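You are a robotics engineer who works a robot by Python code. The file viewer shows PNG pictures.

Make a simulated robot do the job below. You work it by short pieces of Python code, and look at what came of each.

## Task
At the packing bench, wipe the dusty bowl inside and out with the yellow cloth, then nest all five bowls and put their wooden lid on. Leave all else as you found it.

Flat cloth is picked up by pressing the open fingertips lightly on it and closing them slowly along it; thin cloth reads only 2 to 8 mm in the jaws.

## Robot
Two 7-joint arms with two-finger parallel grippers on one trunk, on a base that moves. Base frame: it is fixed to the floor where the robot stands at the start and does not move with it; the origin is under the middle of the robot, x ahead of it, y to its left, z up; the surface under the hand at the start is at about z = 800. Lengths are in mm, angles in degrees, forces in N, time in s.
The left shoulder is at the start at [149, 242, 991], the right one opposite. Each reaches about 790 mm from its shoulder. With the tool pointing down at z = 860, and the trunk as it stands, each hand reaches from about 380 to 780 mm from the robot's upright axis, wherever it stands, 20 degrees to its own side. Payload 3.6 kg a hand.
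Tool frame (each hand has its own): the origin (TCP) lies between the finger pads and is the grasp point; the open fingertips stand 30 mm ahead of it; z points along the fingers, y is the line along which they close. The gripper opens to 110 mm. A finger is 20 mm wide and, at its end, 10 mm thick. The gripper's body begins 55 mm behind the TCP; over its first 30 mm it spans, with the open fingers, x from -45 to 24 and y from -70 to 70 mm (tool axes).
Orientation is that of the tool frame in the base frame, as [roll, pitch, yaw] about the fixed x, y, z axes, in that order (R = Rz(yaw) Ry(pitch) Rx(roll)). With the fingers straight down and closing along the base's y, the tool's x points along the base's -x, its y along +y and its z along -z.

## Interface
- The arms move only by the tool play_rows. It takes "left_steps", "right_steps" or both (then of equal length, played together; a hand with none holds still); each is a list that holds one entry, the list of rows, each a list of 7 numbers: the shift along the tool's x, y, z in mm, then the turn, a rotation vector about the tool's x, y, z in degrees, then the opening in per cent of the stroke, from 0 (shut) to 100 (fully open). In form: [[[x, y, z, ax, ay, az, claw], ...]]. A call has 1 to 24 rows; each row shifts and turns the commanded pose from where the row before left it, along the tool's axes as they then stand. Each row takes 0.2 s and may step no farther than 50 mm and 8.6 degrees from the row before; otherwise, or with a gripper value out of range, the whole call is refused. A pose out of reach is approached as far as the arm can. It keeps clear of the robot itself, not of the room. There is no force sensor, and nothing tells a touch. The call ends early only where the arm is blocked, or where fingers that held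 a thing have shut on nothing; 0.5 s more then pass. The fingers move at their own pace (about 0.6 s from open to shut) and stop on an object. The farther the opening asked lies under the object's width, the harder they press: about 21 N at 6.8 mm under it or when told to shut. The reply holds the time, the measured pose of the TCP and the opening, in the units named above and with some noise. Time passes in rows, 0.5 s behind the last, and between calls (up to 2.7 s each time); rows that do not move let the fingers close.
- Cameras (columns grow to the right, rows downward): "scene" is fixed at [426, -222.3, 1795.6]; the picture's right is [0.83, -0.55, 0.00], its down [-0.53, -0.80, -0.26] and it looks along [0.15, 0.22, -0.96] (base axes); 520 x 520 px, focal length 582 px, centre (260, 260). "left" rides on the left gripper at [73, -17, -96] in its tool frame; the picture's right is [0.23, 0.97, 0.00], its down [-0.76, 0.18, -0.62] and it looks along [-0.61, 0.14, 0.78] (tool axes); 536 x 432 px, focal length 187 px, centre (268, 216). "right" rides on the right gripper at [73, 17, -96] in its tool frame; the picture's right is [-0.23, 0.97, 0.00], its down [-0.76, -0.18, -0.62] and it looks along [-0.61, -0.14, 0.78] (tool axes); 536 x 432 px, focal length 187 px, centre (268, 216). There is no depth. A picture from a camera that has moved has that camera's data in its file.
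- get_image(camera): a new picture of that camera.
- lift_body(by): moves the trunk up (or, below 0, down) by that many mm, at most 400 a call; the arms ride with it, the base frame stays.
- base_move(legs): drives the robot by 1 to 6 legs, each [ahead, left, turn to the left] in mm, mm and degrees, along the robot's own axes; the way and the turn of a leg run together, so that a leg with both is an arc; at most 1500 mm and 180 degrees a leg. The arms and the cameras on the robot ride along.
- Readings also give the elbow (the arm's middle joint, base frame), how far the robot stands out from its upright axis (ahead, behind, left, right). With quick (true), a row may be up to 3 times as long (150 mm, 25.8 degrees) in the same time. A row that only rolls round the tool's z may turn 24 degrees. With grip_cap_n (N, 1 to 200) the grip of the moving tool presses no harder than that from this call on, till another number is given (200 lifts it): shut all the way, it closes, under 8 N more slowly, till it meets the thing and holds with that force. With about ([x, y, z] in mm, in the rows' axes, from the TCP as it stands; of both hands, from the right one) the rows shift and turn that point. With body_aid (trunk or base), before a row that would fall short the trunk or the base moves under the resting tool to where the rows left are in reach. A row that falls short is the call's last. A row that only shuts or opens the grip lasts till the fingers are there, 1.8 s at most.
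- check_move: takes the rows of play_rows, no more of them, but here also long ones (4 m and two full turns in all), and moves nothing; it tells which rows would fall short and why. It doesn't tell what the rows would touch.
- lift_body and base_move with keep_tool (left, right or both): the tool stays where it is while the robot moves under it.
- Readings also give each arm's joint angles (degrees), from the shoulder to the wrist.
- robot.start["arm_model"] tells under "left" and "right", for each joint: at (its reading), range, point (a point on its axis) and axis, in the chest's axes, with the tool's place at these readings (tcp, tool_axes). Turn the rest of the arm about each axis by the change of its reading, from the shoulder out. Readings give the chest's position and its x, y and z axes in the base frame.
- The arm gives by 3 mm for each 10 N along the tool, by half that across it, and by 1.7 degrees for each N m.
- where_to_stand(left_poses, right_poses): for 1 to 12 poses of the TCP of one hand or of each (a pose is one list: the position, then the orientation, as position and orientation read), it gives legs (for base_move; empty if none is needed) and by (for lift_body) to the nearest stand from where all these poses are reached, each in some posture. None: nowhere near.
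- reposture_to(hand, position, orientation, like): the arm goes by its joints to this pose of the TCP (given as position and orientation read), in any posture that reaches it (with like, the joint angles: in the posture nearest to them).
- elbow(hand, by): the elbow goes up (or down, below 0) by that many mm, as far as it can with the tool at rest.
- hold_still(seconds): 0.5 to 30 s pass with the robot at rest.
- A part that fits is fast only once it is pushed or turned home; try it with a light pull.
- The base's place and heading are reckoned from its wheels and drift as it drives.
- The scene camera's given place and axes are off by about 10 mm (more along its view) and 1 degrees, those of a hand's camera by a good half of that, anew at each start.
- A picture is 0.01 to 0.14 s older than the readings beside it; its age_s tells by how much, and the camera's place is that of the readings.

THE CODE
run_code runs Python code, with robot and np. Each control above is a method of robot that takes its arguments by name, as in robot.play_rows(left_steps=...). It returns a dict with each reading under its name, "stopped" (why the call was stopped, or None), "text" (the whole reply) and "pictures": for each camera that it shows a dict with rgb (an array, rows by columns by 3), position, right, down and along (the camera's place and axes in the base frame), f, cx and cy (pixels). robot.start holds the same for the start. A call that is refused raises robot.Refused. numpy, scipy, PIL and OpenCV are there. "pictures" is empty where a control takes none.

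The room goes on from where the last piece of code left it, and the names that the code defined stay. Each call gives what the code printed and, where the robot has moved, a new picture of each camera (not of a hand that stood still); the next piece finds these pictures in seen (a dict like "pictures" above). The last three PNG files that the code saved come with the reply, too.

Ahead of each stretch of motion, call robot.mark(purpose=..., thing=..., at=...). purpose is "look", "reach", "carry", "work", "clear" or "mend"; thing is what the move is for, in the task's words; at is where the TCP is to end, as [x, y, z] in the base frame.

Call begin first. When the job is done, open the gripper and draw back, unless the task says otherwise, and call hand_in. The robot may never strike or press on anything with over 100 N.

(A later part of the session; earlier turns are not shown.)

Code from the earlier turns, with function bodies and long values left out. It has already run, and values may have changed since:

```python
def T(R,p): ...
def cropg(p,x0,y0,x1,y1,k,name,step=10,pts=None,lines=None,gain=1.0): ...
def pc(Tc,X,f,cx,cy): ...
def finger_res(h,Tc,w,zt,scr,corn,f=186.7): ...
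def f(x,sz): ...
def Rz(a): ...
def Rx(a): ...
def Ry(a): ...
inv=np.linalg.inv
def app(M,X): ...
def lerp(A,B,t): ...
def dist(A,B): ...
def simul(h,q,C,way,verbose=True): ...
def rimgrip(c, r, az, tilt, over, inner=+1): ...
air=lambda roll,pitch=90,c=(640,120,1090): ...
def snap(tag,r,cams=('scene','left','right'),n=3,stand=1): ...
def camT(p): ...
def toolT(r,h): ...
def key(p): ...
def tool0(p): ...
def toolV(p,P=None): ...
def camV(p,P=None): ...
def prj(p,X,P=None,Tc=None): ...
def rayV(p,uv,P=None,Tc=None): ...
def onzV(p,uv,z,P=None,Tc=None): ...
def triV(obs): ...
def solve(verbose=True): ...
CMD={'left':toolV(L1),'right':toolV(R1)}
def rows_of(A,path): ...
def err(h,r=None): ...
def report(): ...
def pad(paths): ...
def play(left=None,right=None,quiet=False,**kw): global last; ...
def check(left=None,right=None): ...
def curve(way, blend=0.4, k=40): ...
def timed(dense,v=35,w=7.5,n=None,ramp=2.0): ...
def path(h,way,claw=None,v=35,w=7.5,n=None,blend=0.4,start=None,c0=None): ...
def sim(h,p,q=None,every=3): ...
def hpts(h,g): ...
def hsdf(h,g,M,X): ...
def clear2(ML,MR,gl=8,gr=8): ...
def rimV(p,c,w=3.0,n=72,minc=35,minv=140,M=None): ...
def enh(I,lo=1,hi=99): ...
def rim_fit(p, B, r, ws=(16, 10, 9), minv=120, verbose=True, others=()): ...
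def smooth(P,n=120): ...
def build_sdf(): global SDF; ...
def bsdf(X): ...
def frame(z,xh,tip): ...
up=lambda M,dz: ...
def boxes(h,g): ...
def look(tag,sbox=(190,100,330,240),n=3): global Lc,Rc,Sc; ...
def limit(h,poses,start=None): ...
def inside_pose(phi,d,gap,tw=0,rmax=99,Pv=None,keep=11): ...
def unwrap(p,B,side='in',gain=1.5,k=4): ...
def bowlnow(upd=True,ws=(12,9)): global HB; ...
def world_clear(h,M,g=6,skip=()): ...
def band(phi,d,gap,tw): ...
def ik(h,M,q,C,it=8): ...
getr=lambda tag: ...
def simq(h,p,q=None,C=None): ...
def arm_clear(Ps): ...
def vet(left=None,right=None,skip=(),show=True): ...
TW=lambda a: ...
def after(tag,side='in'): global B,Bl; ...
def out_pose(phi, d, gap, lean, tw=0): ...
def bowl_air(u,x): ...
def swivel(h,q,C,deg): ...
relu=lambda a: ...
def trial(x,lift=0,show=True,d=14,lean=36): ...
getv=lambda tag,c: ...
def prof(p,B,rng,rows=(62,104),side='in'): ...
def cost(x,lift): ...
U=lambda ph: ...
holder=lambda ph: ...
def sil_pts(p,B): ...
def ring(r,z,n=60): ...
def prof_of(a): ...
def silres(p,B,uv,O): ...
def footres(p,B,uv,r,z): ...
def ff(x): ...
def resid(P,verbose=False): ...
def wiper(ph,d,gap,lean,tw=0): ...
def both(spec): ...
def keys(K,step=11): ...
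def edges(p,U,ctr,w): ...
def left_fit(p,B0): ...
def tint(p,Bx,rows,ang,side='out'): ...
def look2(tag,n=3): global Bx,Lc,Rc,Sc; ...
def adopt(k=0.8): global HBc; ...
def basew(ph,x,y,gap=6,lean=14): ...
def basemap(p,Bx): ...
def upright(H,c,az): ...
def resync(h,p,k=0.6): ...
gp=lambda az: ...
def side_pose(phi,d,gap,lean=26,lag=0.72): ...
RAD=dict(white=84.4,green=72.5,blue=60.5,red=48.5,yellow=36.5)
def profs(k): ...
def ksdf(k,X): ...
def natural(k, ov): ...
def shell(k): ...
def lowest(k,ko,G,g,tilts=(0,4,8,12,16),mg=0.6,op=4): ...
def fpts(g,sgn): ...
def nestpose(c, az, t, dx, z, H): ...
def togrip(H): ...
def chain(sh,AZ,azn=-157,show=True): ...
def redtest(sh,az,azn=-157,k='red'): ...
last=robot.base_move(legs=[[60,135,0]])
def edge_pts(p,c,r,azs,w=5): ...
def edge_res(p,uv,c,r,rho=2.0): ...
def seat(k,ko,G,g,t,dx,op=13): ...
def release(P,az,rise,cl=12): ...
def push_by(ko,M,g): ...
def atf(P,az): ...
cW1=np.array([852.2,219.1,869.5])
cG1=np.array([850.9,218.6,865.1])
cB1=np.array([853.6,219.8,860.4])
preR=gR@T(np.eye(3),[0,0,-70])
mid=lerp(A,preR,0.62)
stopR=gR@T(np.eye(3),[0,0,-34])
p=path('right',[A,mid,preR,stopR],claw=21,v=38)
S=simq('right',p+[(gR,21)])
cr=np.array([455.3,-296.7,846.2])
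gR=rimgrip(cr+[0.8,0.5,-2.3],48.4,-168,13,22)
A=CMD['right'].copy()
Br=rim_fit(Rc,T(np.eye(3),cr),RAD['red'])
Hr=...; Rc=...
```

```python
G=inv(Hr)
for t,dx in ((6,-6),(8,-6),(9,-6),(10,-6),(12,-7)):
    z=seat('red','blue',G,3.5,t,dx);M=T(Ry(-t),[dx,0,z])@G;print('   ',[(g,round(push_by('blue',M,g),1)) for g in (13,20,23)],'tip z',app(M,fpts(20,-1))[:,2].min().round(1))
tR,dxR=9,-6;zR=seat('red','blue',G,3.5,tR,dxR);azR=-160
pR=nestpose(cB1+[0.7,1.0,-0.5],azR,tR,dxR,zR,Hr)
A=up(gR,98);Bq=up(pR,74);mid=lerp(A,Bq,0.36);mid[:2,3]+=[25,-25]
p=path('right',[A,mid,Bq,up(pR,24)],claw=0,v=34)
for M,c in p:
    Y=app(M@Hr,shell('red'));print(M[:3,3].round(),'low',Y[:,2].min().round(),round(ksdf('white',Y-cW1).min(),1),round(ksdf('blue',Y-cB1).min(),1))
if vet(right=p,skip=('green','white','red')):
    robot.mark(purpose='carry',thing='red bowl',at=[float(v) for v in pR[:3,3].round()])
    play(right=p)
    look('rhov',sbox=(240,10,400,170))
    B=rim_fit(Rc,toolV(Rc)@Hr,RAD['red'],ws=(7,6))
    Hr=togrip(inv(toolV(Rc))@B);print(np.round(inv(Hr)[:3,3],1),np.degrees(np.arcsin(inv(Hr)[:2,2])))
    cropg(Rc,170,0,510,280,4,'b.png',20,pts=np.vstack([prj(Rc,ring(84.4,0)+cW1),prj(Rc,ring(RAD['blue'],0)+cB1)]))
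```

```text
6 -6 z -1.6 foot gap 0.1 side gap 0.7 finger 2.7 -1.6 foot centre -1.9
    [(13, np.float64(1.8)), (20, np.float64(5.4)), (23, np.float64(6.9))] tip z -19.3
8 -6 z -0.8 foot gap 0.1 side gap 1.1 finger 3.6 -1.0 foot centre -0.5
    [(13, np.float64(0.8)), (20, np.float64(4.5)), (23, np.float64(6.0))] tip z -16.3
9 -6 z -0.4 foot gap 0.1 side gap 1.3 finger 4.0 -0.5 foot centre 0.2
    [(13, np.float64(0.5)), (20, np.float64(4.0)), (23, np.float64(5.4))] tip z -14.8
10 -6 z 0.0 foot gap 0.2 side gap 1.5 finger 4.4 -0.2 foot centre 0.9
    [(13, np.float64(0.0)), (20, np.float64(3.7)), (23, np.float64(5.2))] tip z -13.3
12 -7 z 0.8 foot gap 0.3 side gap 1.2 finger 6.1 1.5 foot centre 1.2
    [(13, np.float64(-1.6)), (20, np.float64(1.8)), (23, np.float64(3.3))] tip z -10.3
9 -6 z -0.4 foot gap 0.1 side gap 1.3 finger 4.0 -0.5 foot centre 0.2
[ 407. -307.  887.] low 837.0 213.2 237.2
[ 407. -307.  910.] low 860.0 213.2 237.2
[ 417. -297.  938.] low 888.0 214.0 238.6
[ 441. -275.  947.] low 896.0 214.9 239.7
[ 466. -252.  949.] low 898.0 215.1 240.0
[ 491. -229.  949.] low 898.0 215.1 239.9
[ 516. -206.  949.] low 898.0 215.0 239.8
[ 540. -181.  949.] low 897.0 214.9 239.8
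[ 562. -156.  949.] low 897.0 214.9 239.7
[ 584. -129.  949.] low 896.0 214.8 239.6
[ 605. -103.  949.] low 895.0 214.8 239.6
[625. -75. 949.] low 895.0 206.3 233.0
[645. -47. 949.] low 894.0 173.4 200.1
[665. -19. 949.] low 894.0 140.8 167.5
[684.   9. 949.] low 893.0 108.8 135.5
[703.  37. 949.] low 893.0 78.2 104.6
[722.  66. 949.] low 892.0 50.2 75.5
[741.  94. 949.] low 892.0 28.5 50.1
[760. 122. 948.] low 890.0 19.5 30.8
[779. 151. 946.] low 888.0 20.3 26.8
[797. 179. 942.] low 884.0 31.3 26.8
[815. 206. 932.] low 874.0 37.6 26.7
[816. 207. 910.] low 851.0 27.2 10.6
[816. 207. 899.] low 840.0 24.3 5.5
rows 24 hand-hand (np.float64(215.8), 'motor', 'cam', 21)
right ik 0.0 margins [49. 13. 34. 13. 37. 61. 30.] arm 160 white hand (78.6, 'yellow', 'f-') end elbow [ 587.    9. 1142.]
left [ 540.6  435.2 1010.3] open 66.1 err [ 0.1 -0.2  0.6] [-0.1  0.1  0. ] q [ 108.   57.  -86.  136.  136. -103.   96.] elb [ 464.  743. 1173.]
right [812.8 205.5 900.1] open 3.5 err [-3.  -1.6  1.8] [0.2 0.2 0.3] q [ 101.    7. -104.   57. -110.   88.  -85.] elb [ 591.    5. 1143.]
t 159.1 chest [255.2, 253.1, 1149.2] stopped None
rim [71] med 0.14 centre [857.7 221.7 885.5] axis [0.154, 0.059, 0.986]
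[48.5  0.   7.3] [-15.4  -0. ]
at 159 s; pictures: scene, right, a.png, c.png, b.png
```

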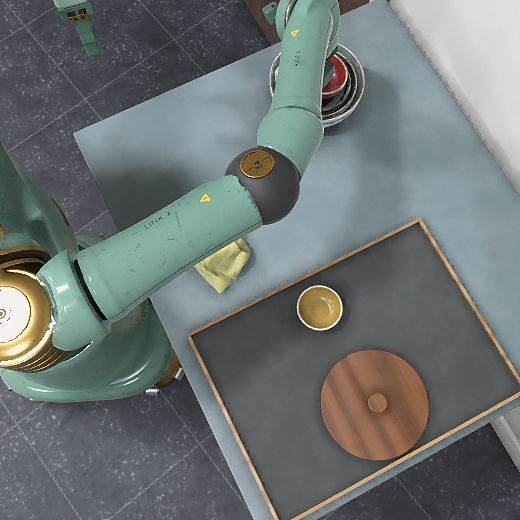

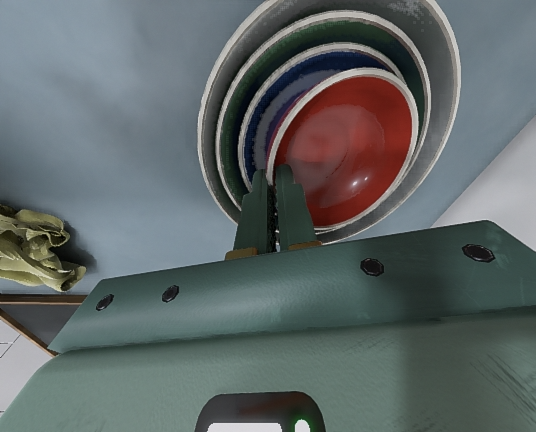

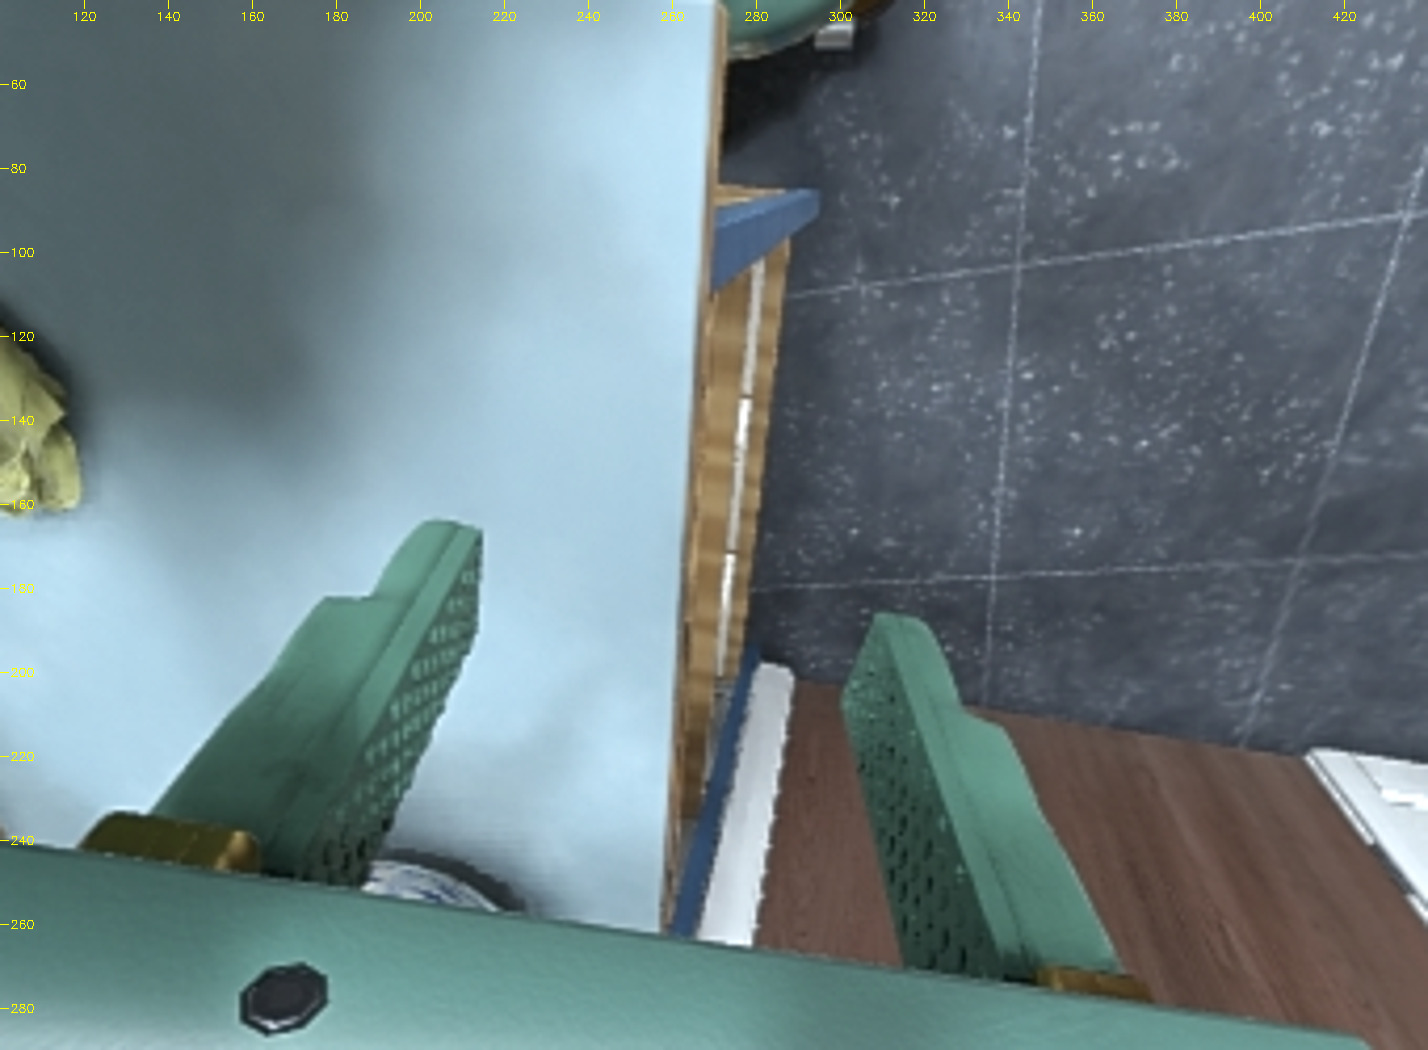

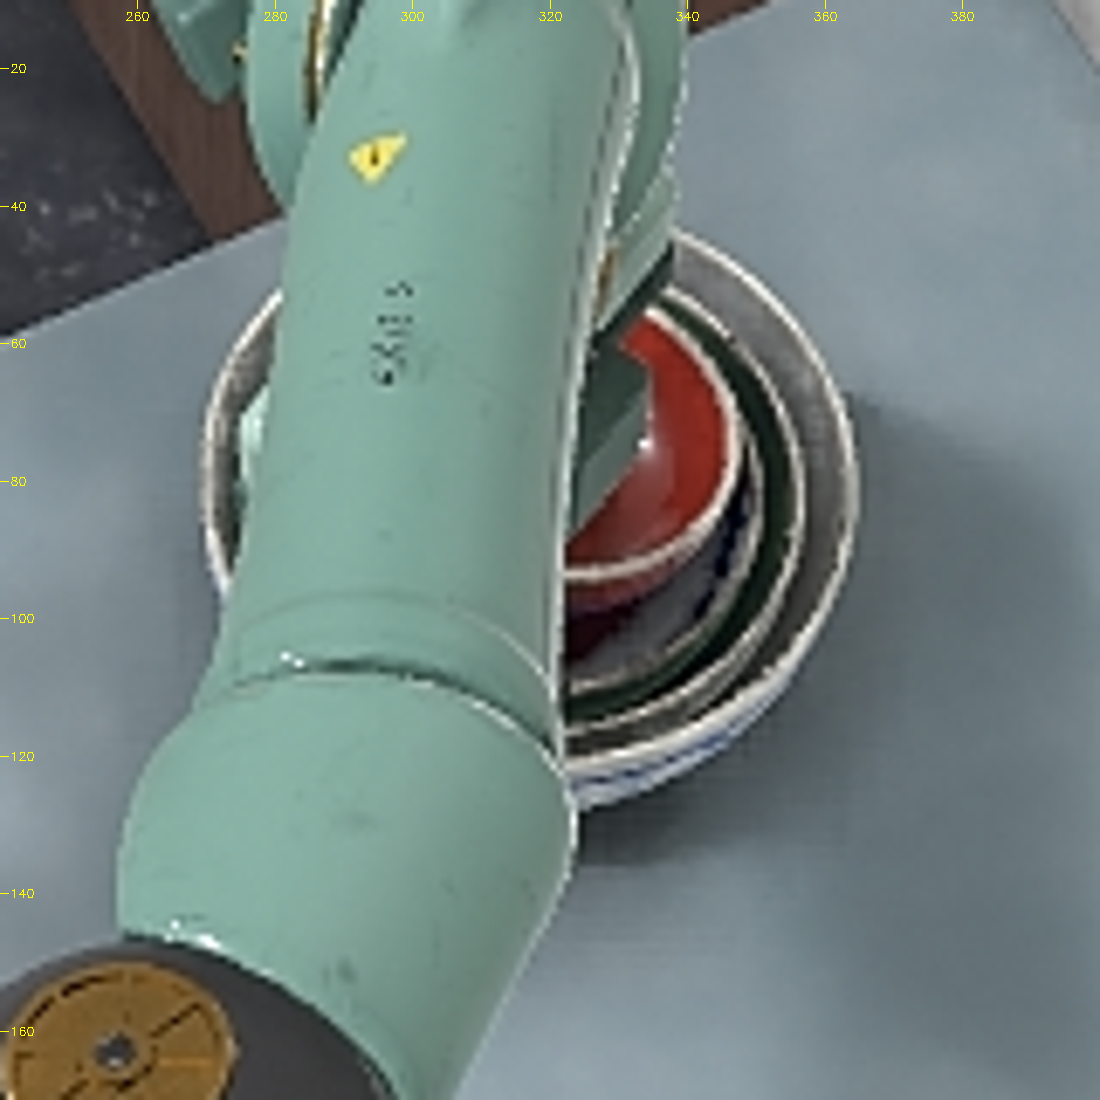

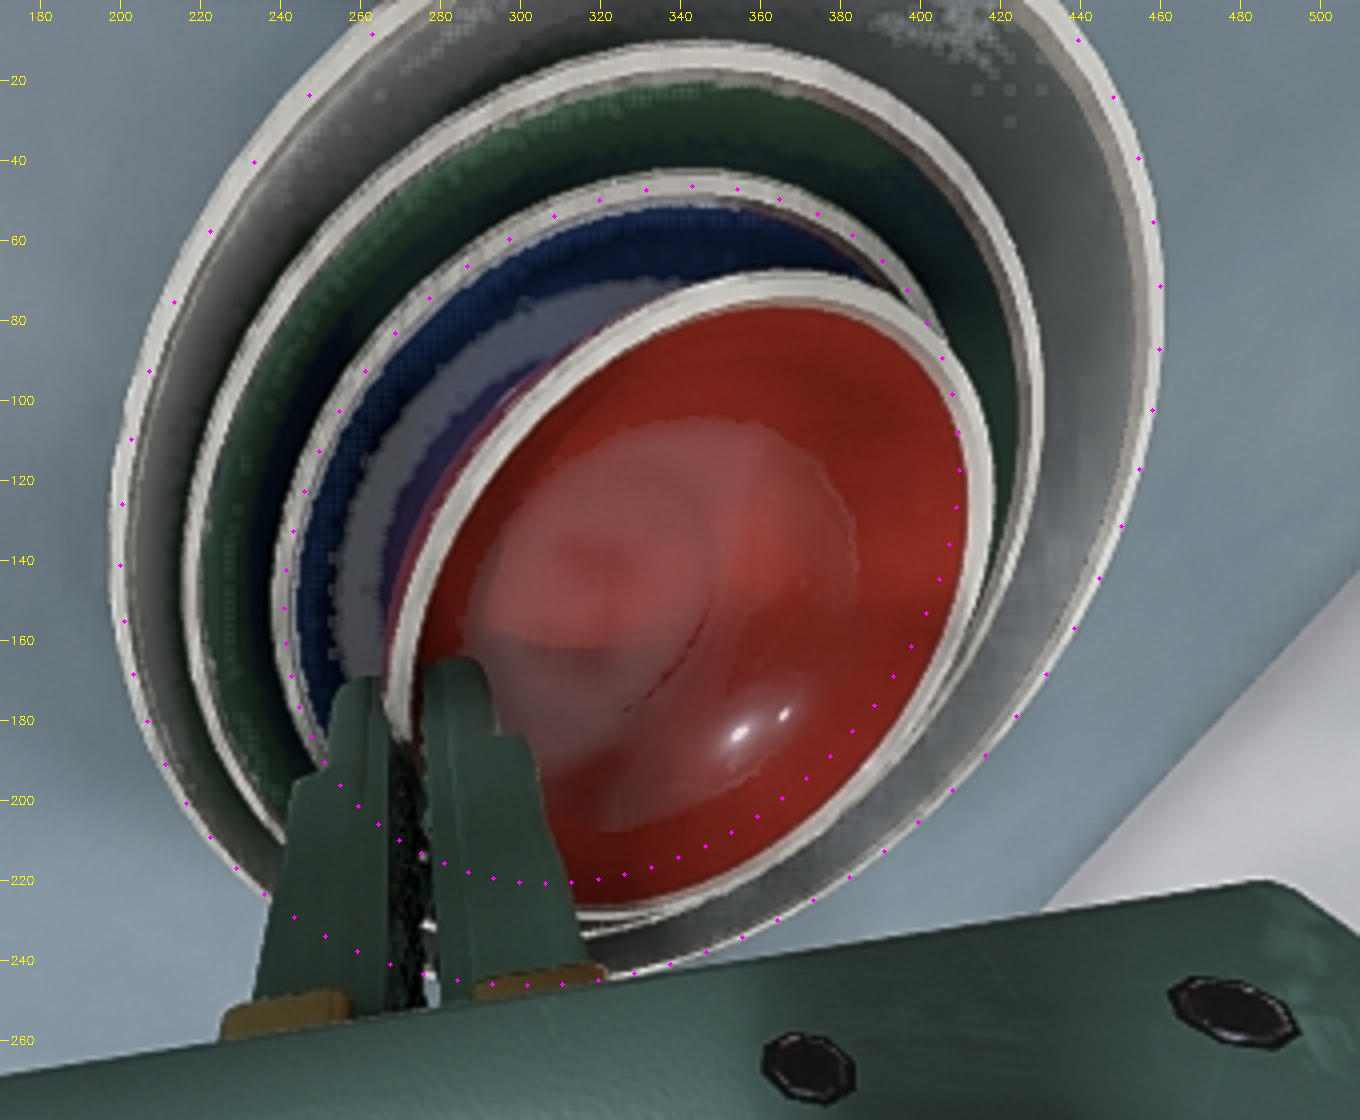

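```python
A=CMD['right'].copy();pR=A.copy();pR[:3,3]+=[1.1,0.0,-25.6]
play(right=[(lerp(A,pR,t),0) for t in (0.25,0.55,0.8,0.94,1)])
V=snap('rset',last,cams=('right',));Rc=V['right']
B=rim_fit(Rc,toolV(Rc)@Hr,RAD['red'],ws=(6,5))
Bbn=rim_fit(Rc,T(np.eye(3),cB1),RAD['blue'],ws=(6,5))
rel_=inv(T(Rz(azR),Bbn[:3,3]))@B;print(rel_[:3,3],np.round(inv(Hr)@inv(toolV(Rc))@B,3).tolist())
cropg(Rc,170,0,510,280,4,'b.png',20)
M=inv(T(Rz(azR),Bbn[:3,3]))@toolV(Rc);print([(g,round(push_by('blue',M,g),1)) for g in (3.5,13,17,20,23)])
if abs(rel_[2,3]-zR)<1.5 and abs(rel_[0,3]-dxR)<2:
    at=atf(pR,azR)
    rel=[(at(0,-0.5),11.5),(at(0,-0.2),14.5),(at(0,2),14.5),(at(0,9),14.5),(at(0.5,19),14.5),(at(3,33),14.5)]
    robot.mark(purpose='clear',thing='red bowl',at=[float(v) for v in rel[-1][0][:3,3].round()])
    play(right=rel)
    look('rrel',sbox=(240,10,400,170))
    Bw=rim_fit(Rc,T(np.eye(3),cW1),84.4,ws=(6,5,5))
    Bgn=rim_fit(Rc,T(np.eye(3),cG1),RAD['green'],ws=(7,6,5,5))
    Bbn=rim_fit(Rc,T(np.eye(3),cB1+[-2,-1,0]),RAD['blue'],ws=(7,6,5,5))
    Brn=rim_fit(Rc,T(np.eye(3),cB1+[2,1,-4.5]),RAD['red'],ws=(7,6,5,5))
    cropg(Rc,170,0,510,280,4,'a.png',20);
```

```text
left [ 540.2  435.2 1010.5] open 66.1 err [-0.3 -0.2  0.8] [-0.1 -0.   0. ] q [ 108.   57.  -86.  136.  136. -103.   96.] elb [ 464.  743. 1173.]
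right [817.  205.1 876.5] open 3.5 err [-0.4 -1.9  3.6] [ 0.3 -0.   0.3] q [  98.    6. -104.   54. -111.   85.  -85.] elb [ 584.   11. 1129.]
t 160.3 chest [254.7, 253.1, 1149.3] stopped None
rim [72] med 0.12 centre [860.5 221.2 860.8] axis [0.146, 0.048, 0.988]
rim [71] med 0.2 centre [854.1 219.5 861.8] axis [0.019, 0.001, 1.0]
[-6.7  0.6 -1. ] [[1.0, -0.0, 0.008, -0.235], [-0.0, 1.0, 0.007, 0.235], [-0.008, -0.007, 1.0, -0.399], [0.0, 0.0, 0.0, 1.0]]
[(3.5, np.float64(-4.6)), (13, np.float64(0.3)), (17, np.float64(2.2)), (20, np.float64(3.7)), (23, np.float64(5.5))]
left [ 540.5  435.3 1010.2] open 66.1 err [ 0.  -0.1  0.5] [-0.1  0.1  0. ] q [ 108.   57.  -86.  136.  136. -103.   96.] elb [ 464.  743. 1173.]
right [814.5 204.1 907.6] open 15.6 err [ 0.2 -2.3  1.7] [-0.1  0.3  0.3] q [ 102.    7. -104.   57. -110.   88.  -85.] elb [ 587.    4. 1148.]
t 162.0 chest [255.2, 253.2, 1149.2] stopped None
rim [61] med 0.11 centre [852.3 218.6 869.9] axis [0.005, 0.003, 1.0]
rim [73] med 0.18 centre [851.1 218.1 865.6] axis [0.014, 0.001, 1.0]
rim [74] med 0.12 centre [850.9 218.4 861.4] axis [0.011, -0.001, 1.0]
rim [75] med 0.07 centre [857.2 220.9 856.7] axis [0.003, 0.005, 1.0]
at 162 s; pictures: scene, right, b.png, c.png, a.png
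```

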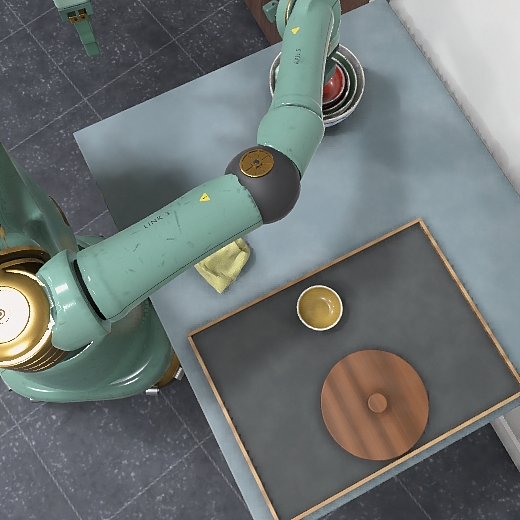

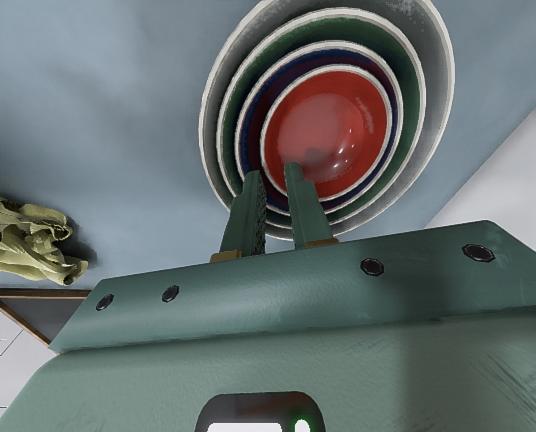

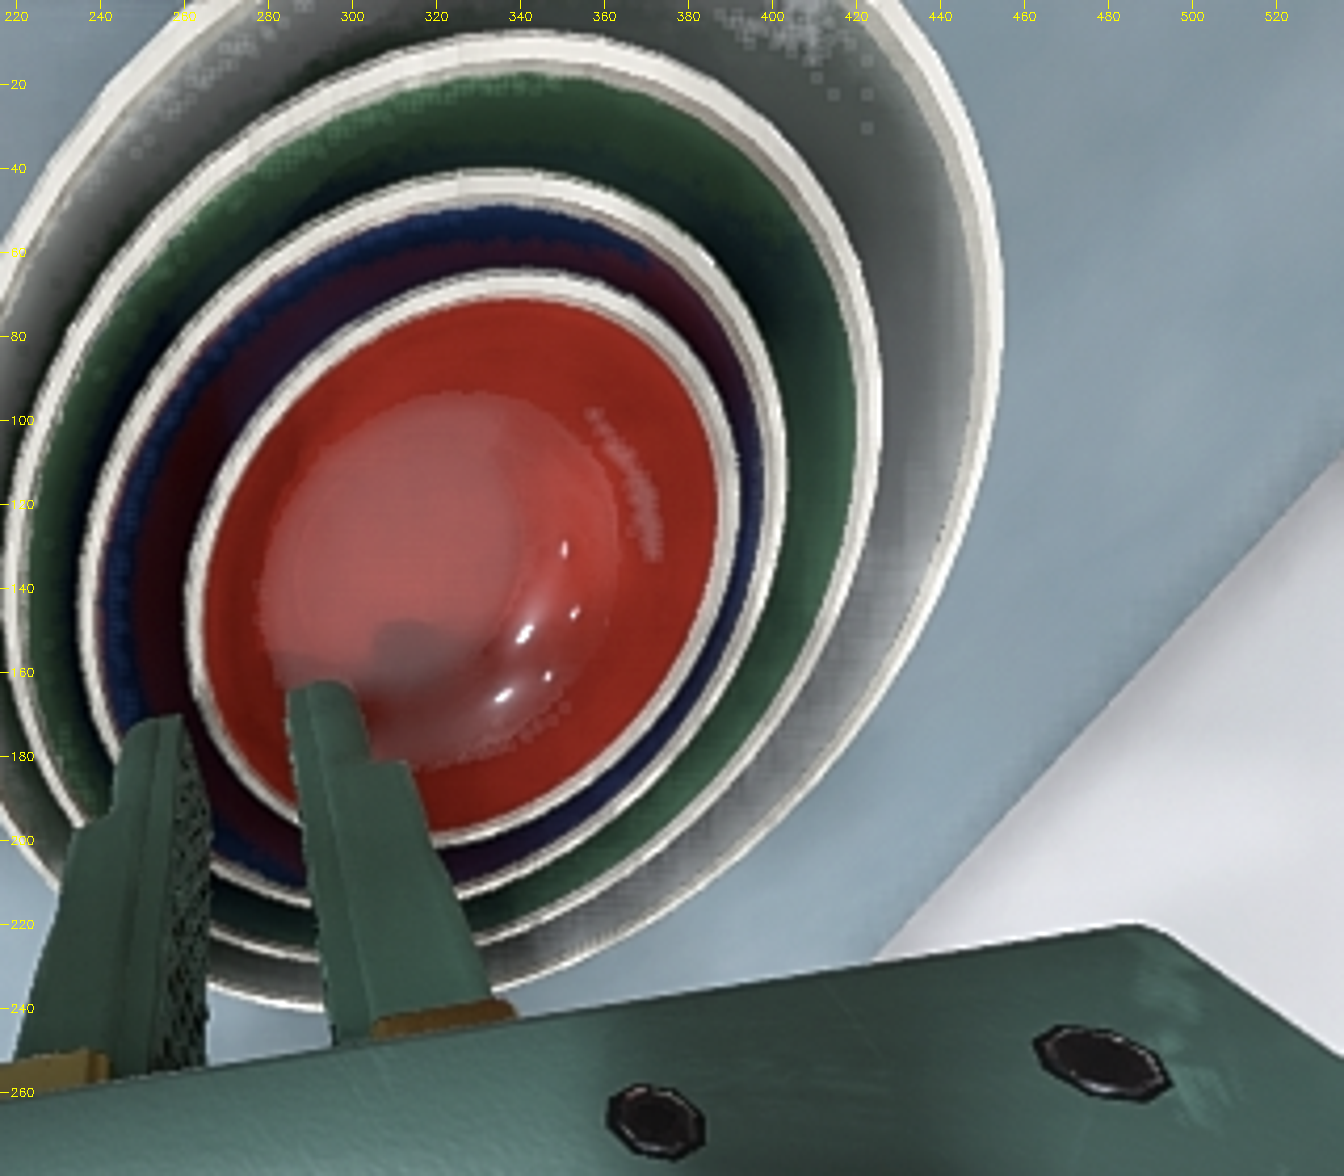

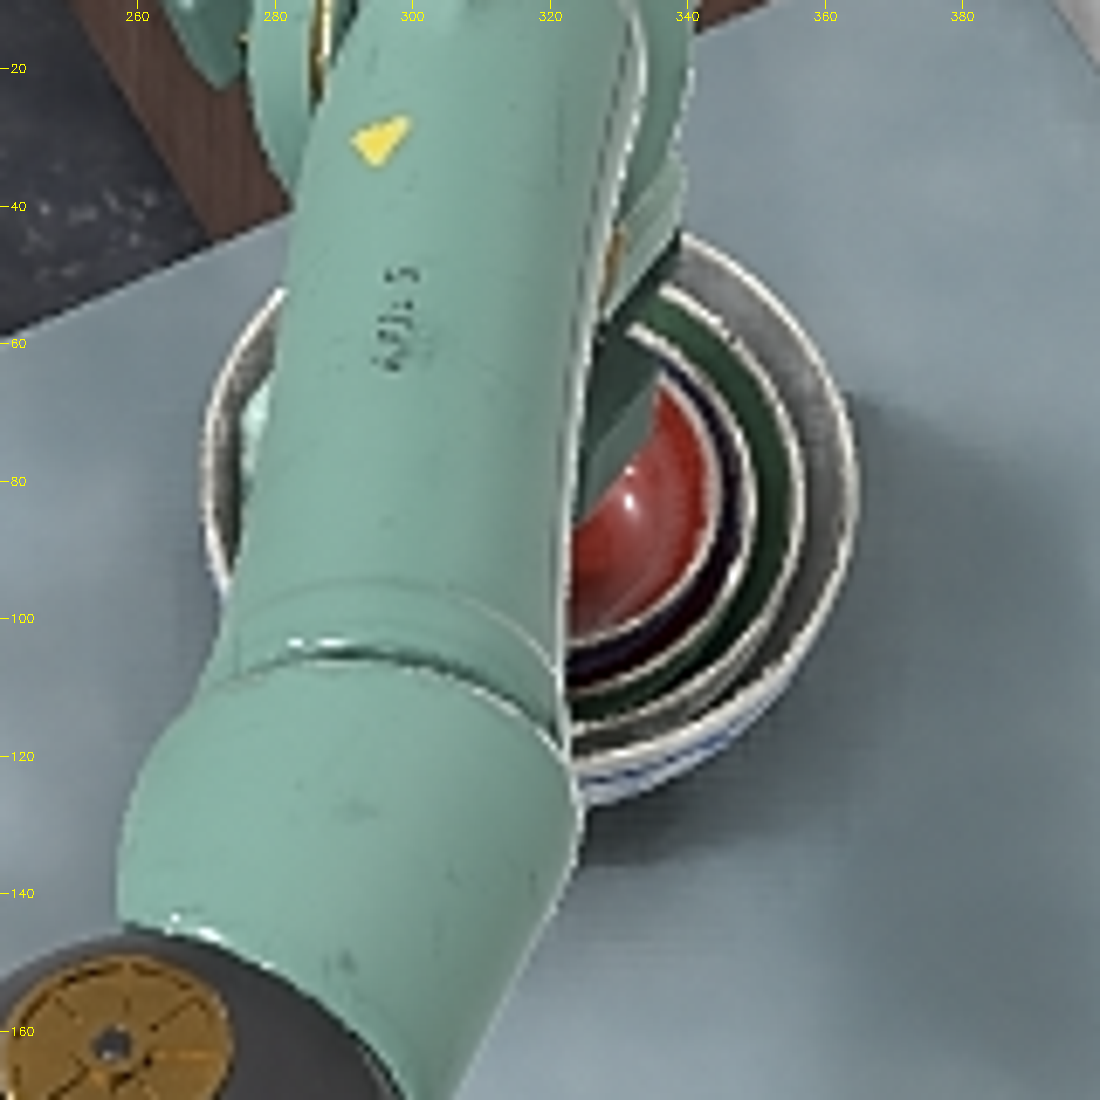

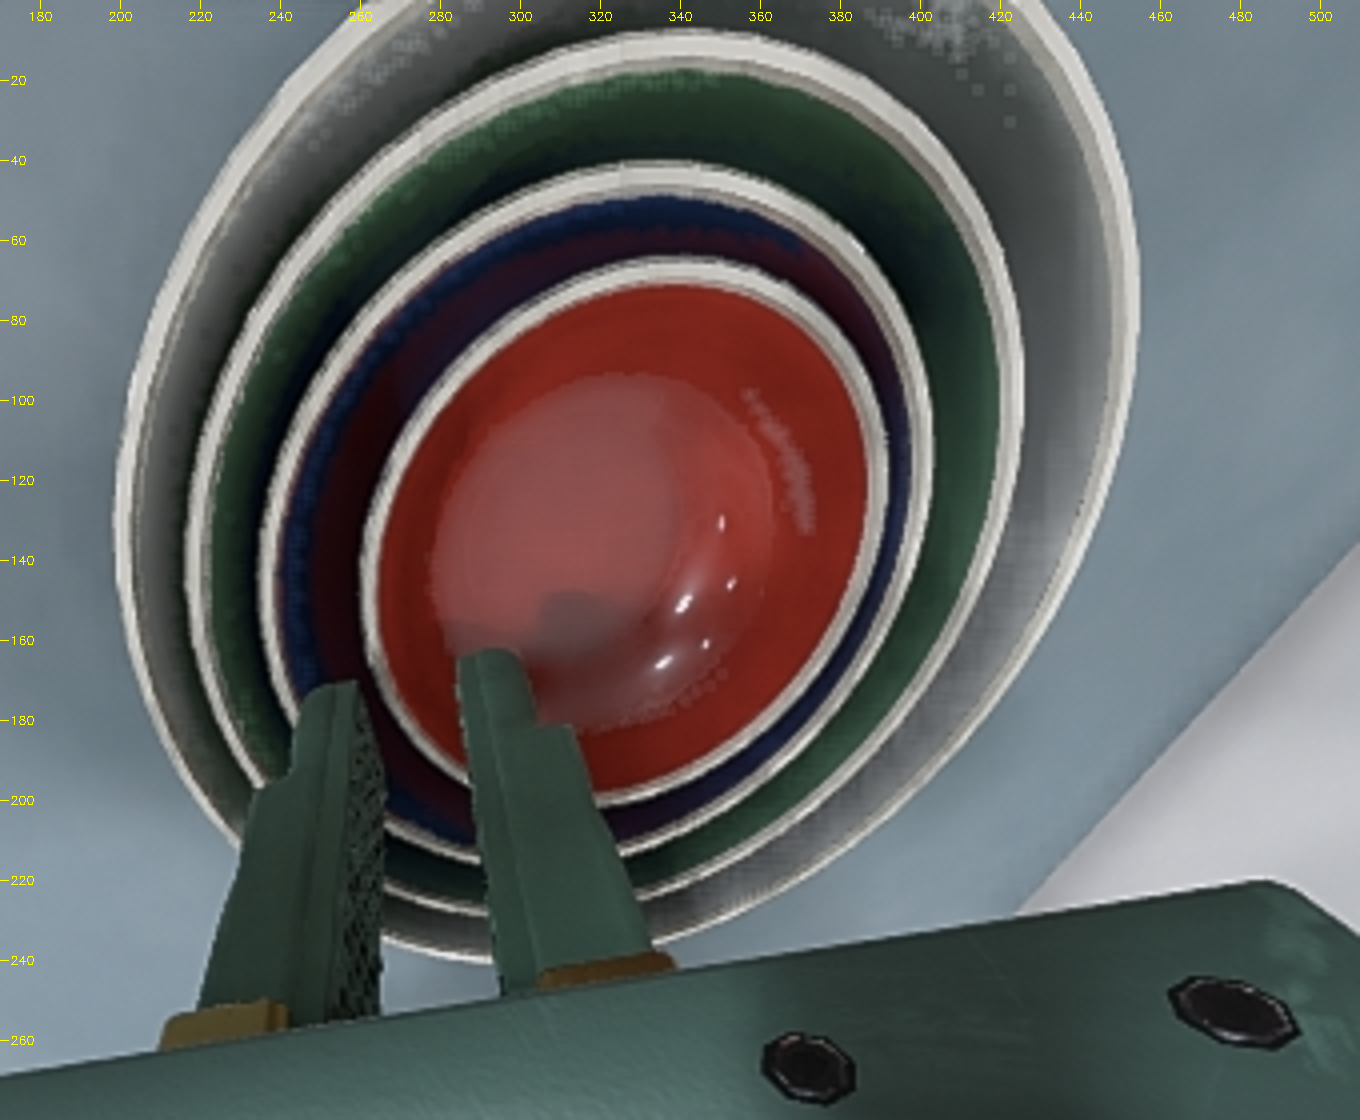

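```python
cR1=Brn[:3,3].copy();cB1=Bbn[:3,3].copy();cG1=Bgn[:3,3].copy();cW1=np.array([852.3,218.9,869.6])
cy=np.array([623.2,-123.8,836.3])
gY=rimgrip(cy,36.2,-162,14,18)
A=up(CMD['right'],20);A[:2,3]+=[-20,-30]
preY=gY@T(np.eye(3),[0,0,-68]);stopY=gY@T(np.eye(3),[0,0,-30])
p=path('right',[A,preY,stopY],claw=21,v=36)
print([M[:3,3].round().tolist() for M,c in p])
if vet(right=p,skip=('green','red')):
    robot.mark(purpose='reach',thing='yellow bowl',at=[float(v) for v in gY[:3,3].round()])
    if play(right=p):
        look('ypre',sbox=(240,10,400,170))
        By=rim_fit(Rc,T(np.eye(3),cy),RAD['yellow'],ws=(12,8,7))
        cropg(Rc,0,0,536,432,2.4,'a.png',20);
```

```text
[[809.0, 198.0, 912.0], [797.0, 180.0, 920.0], [777.0, 152.0, 923.0], [757.0, 123.0, 923.0], [737.0, 95.0, 923.0], [717.0, 66.0, 922.0], [697.0, 38.0, 921.0], [677.0, 10.0, 920.0], [657.0, -19.0, 919.0], [637.0, -47.0, 917.0], [617.0, -75.0, 915.0], [597.0, -104.0, 912.0], [578.0, -132.0, 906.0], [576.0, -139.0, 888.0], [579.0, -138.0, 877.0]]
rows 15 hand-hand (np.float64(215.3), 'motor', 'cam', 1)
right ik 0.0 margins [57. 32. 30. 14. 37. 76. 81.] arm 173 white hand (7.6, 'white', 'f-') end elbow [ 298. -301. 1136.]
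left [ 540.3  435.1 1010.4] open 66.1 err [-0.2 -0.3  0.7] [-0.1  0.   0. ] q [ 108.   57.  -86.  136.  136. -103.   96.] elb [ 464.  743. 1173.]
right [ 579.5 -138.8  880.1] open 23.7 err [ 0.  -0.9  2.9] [0.  0.7 0.2] q [ 107.   91. -114.  127. -126.   75.  -90.] elb [ 296. -302. 1138.]
t 165.3 chest [254.9, 252.9, 1149.2] stopped None
rim [79] med 0.11 centre [ 623.8 -123.7  837. ] axis [-0.002, 0.003, 1.0]
at 165 s; pictures: scene, right, b.png, c.png, a.png
```

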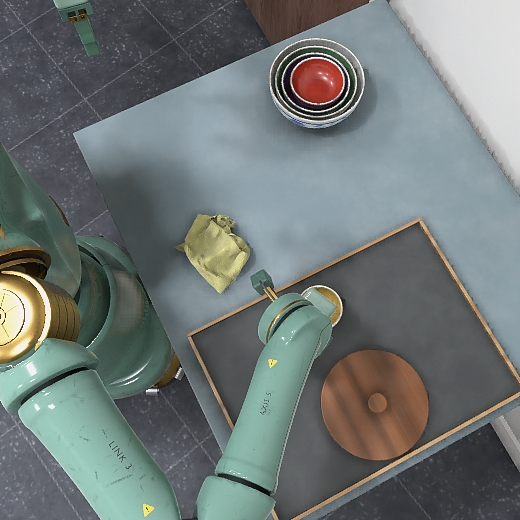

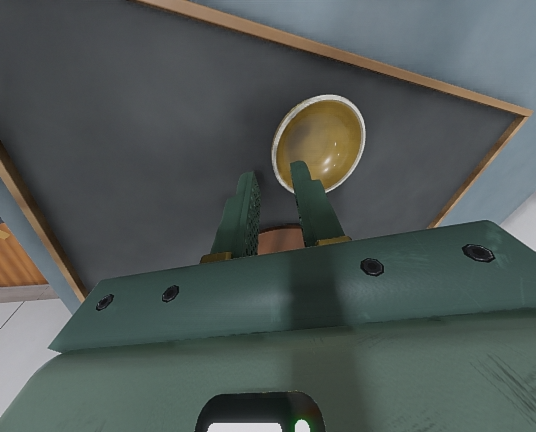

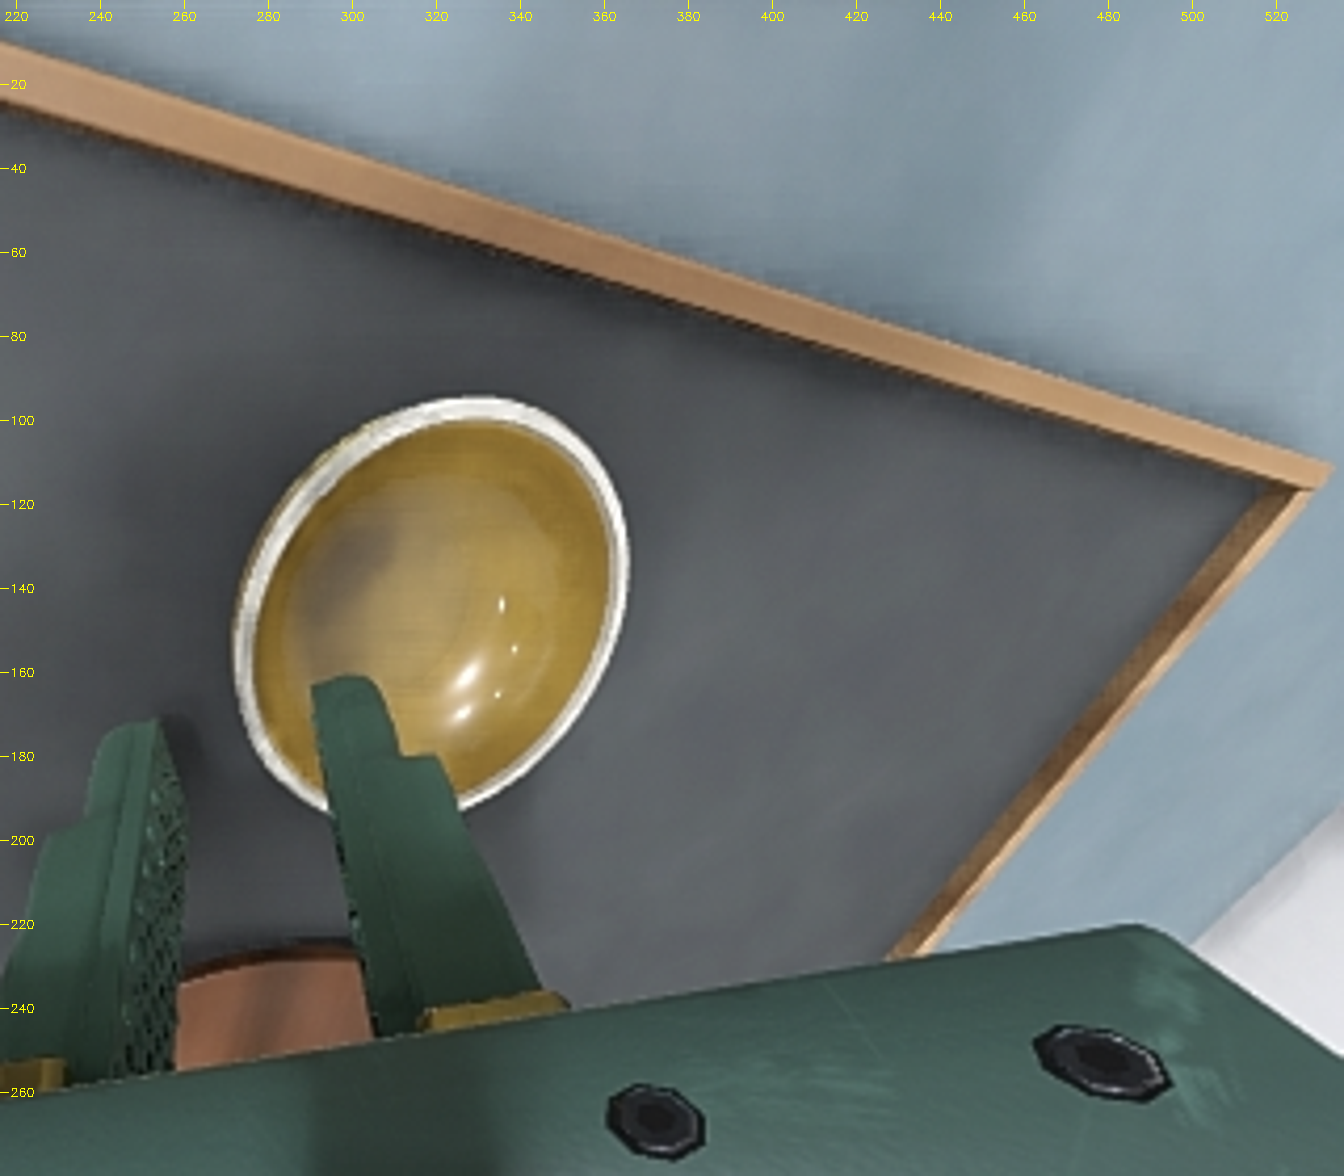

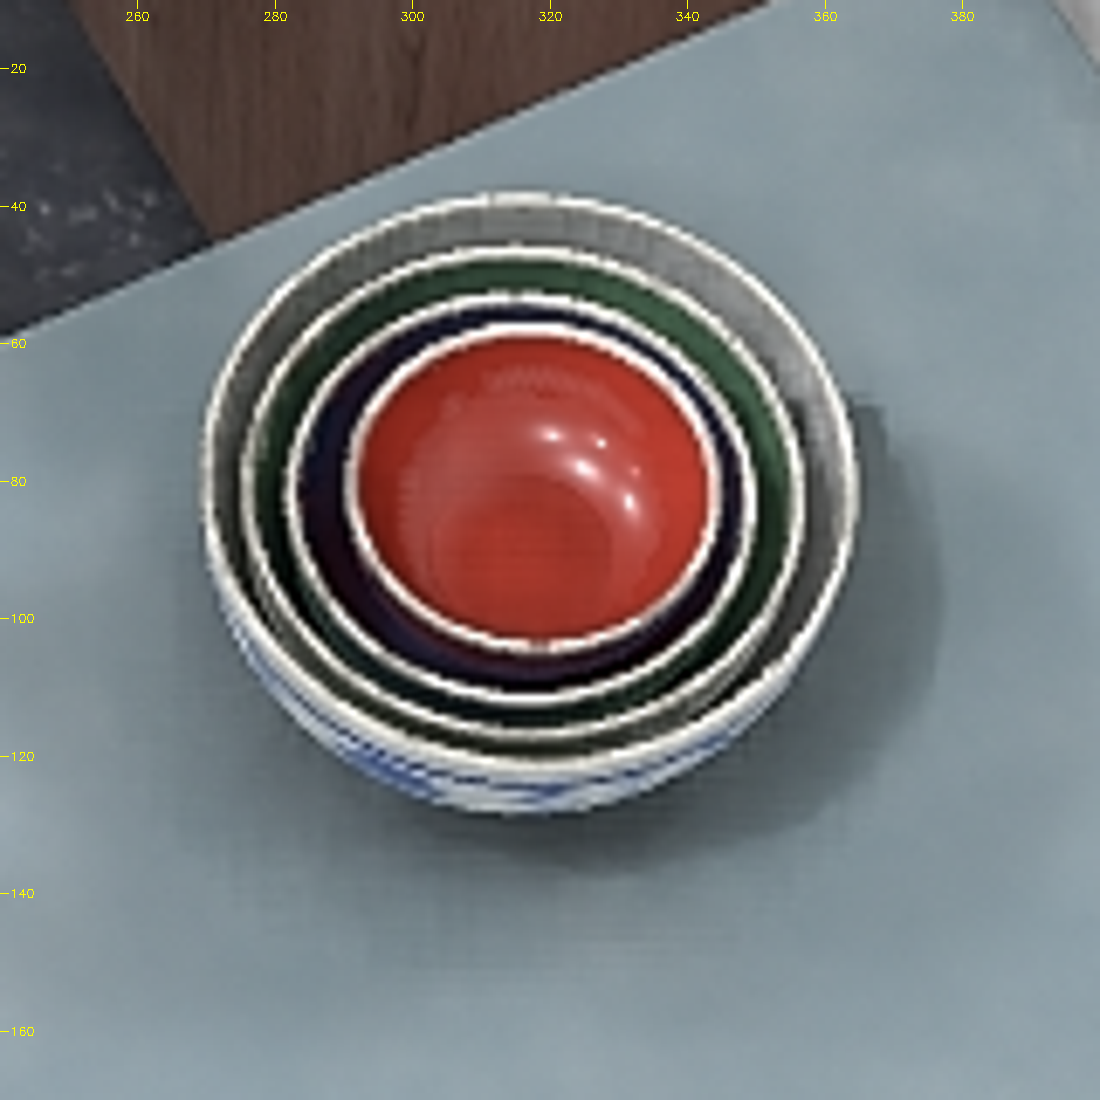

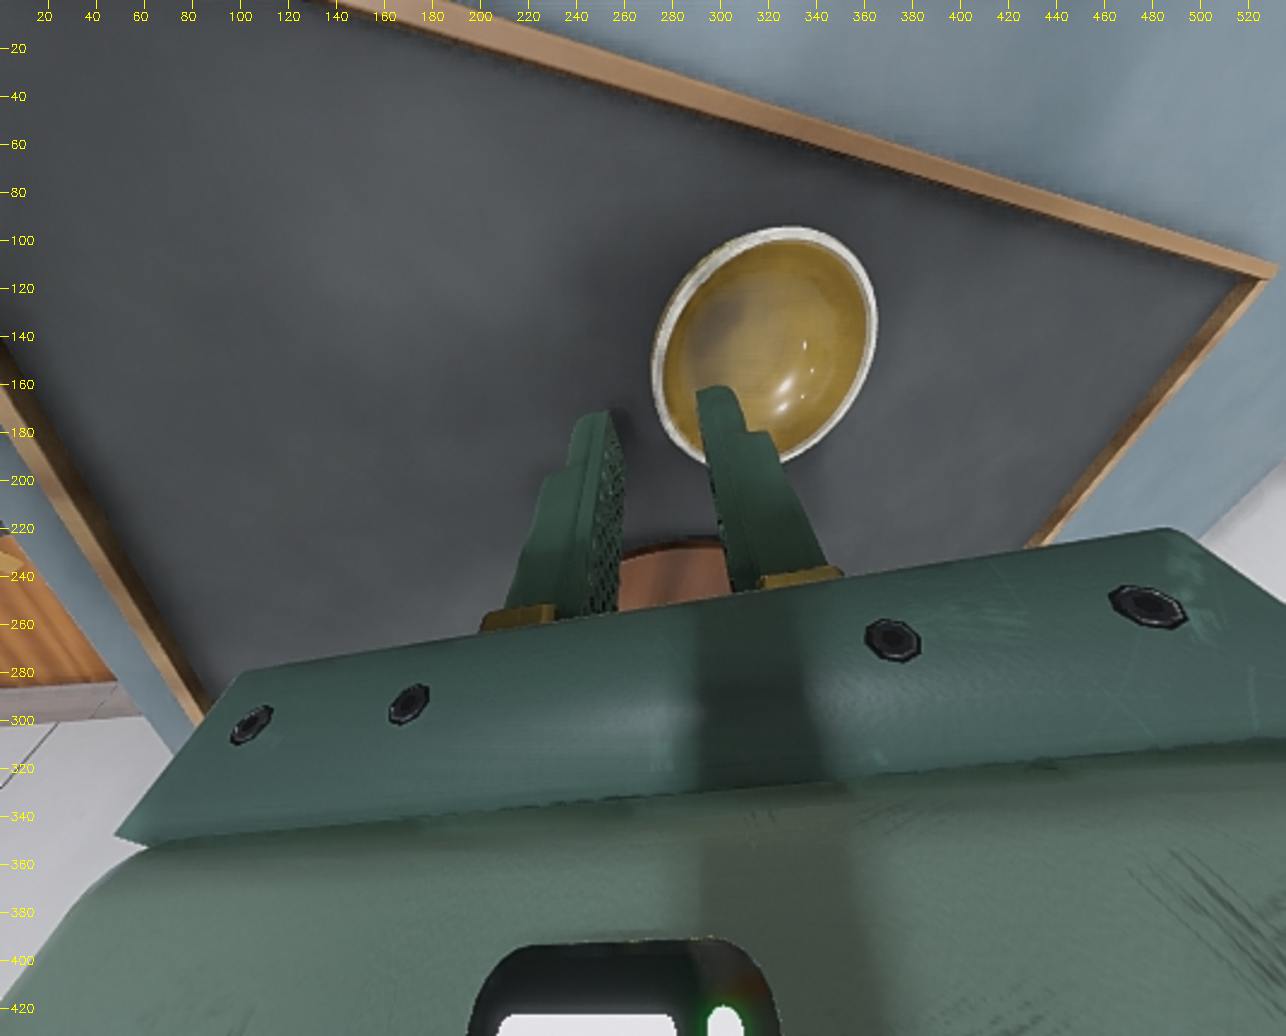

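```python
cy=By[:3,3].copy();print(natural('yellow',15))
gY=rimgrip(cy+[1.3,1.2,-3.0],36.2,-162,15,18)
A=CMD['right'].copy()
robot.mark(purpose='reach',thing='yellow bowl',at=[float(v) for v in gY[:3,3].round()])
play(right=[(lerp(A,gY,t),21) for t in (0.25,0.6,0.88,1)]+[(gY,12),(gY,0)])
Rc=snap('ygrip',last,cams=('right',))['right']
By=rim_fit(Rc,T(np.eye(3),cy),RAD['yellow'])
Hy=togrip(inv(toolV(Rc))@By);print(np.round(inv(Hy)[:3,3],1),np.degrees(np.arcsin(inv(Hy)[:2,2])))
cropg(Rc,216,60,416,260,5,'a.png',20)
if last['right_opening']>1.5 and last['right_opening']<9 and abs(inv(Hy)[2,3]-12)<3.5:
    robot.mark(purpose='carry',thing='yellow bowl',at=[828.,210.,873.])
    play(right=[(up(gY,z),0) for z in (4,12,24)])
    Rc=snap('ylift',last,cams=('right',))['right']
    B=rim_fit(Rc,toolV(Rc)@Hy,RAD['yellow'])
    Hy=togrip(inv(toolV(Rc))@B);print(np.round(inv(Hy)[:3,3],1),np.degrees(np.arcsin(inv(Hy)[:2,2])))
    cropg(Rc,216,60,416,260,5,'b.png',20)
```

```text
(np.float64(16.617969093324028), np.float64(36.37662936206435), np.float64(6.942297427673749))
left [ 540.3  435.3 1010.3] open 66.1 err [-0.2 -0.1  0.6] [-0.1  0.   0. ] q [ 108.   57.  -86.  136.  136. -103.   96.] elb [ 464.  743. 1173.]
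right [ 588.3 -136.6  849. ] open 6.5 err [ 0.2 -1.8  3.4] [0.  0.2 0.3] q [ 103.   88. -116.  124. -128.   67.  -85.] elb [ 314. -300. 1134.]
t 167.5 chest [254.9, 253.1, 1149.2] stopped None
rim [69] med 0.1 centre [ 623.3 -124.9  837.4] axis [0.027, 0.008, 1.0]
[37.5  0.  10.7] [-16.4  -0.3]
left [ 540.4  435.  1010.4] open 66.1 err [-0.1 -0.4  0.7] [-0.1  0.   0. ] q [ 108.   57.  -86.  136.  136. -103.   96.] elb [ 464.  743. 1173.]
right [ 585.9 -135.   872. ] open 6.0 err [-1.9 -0.7  2.3] [-0.   0.4  0.1] q [ 105.   90. -113.  126. -127.   72.  -88.] elb [ 306. -299. 1136.]
t 168.7 chest [255.0, 252.8, 1149.2] stopped None
rim [69] med 0.08 centre [ 622.3 -124.8  857.6] axis [0.089, 0.023, 0.996]
[39.   0.  10.2] [-19.8  -0. ]
at 169 s; pictures: scene, right, a.png, b.png
```

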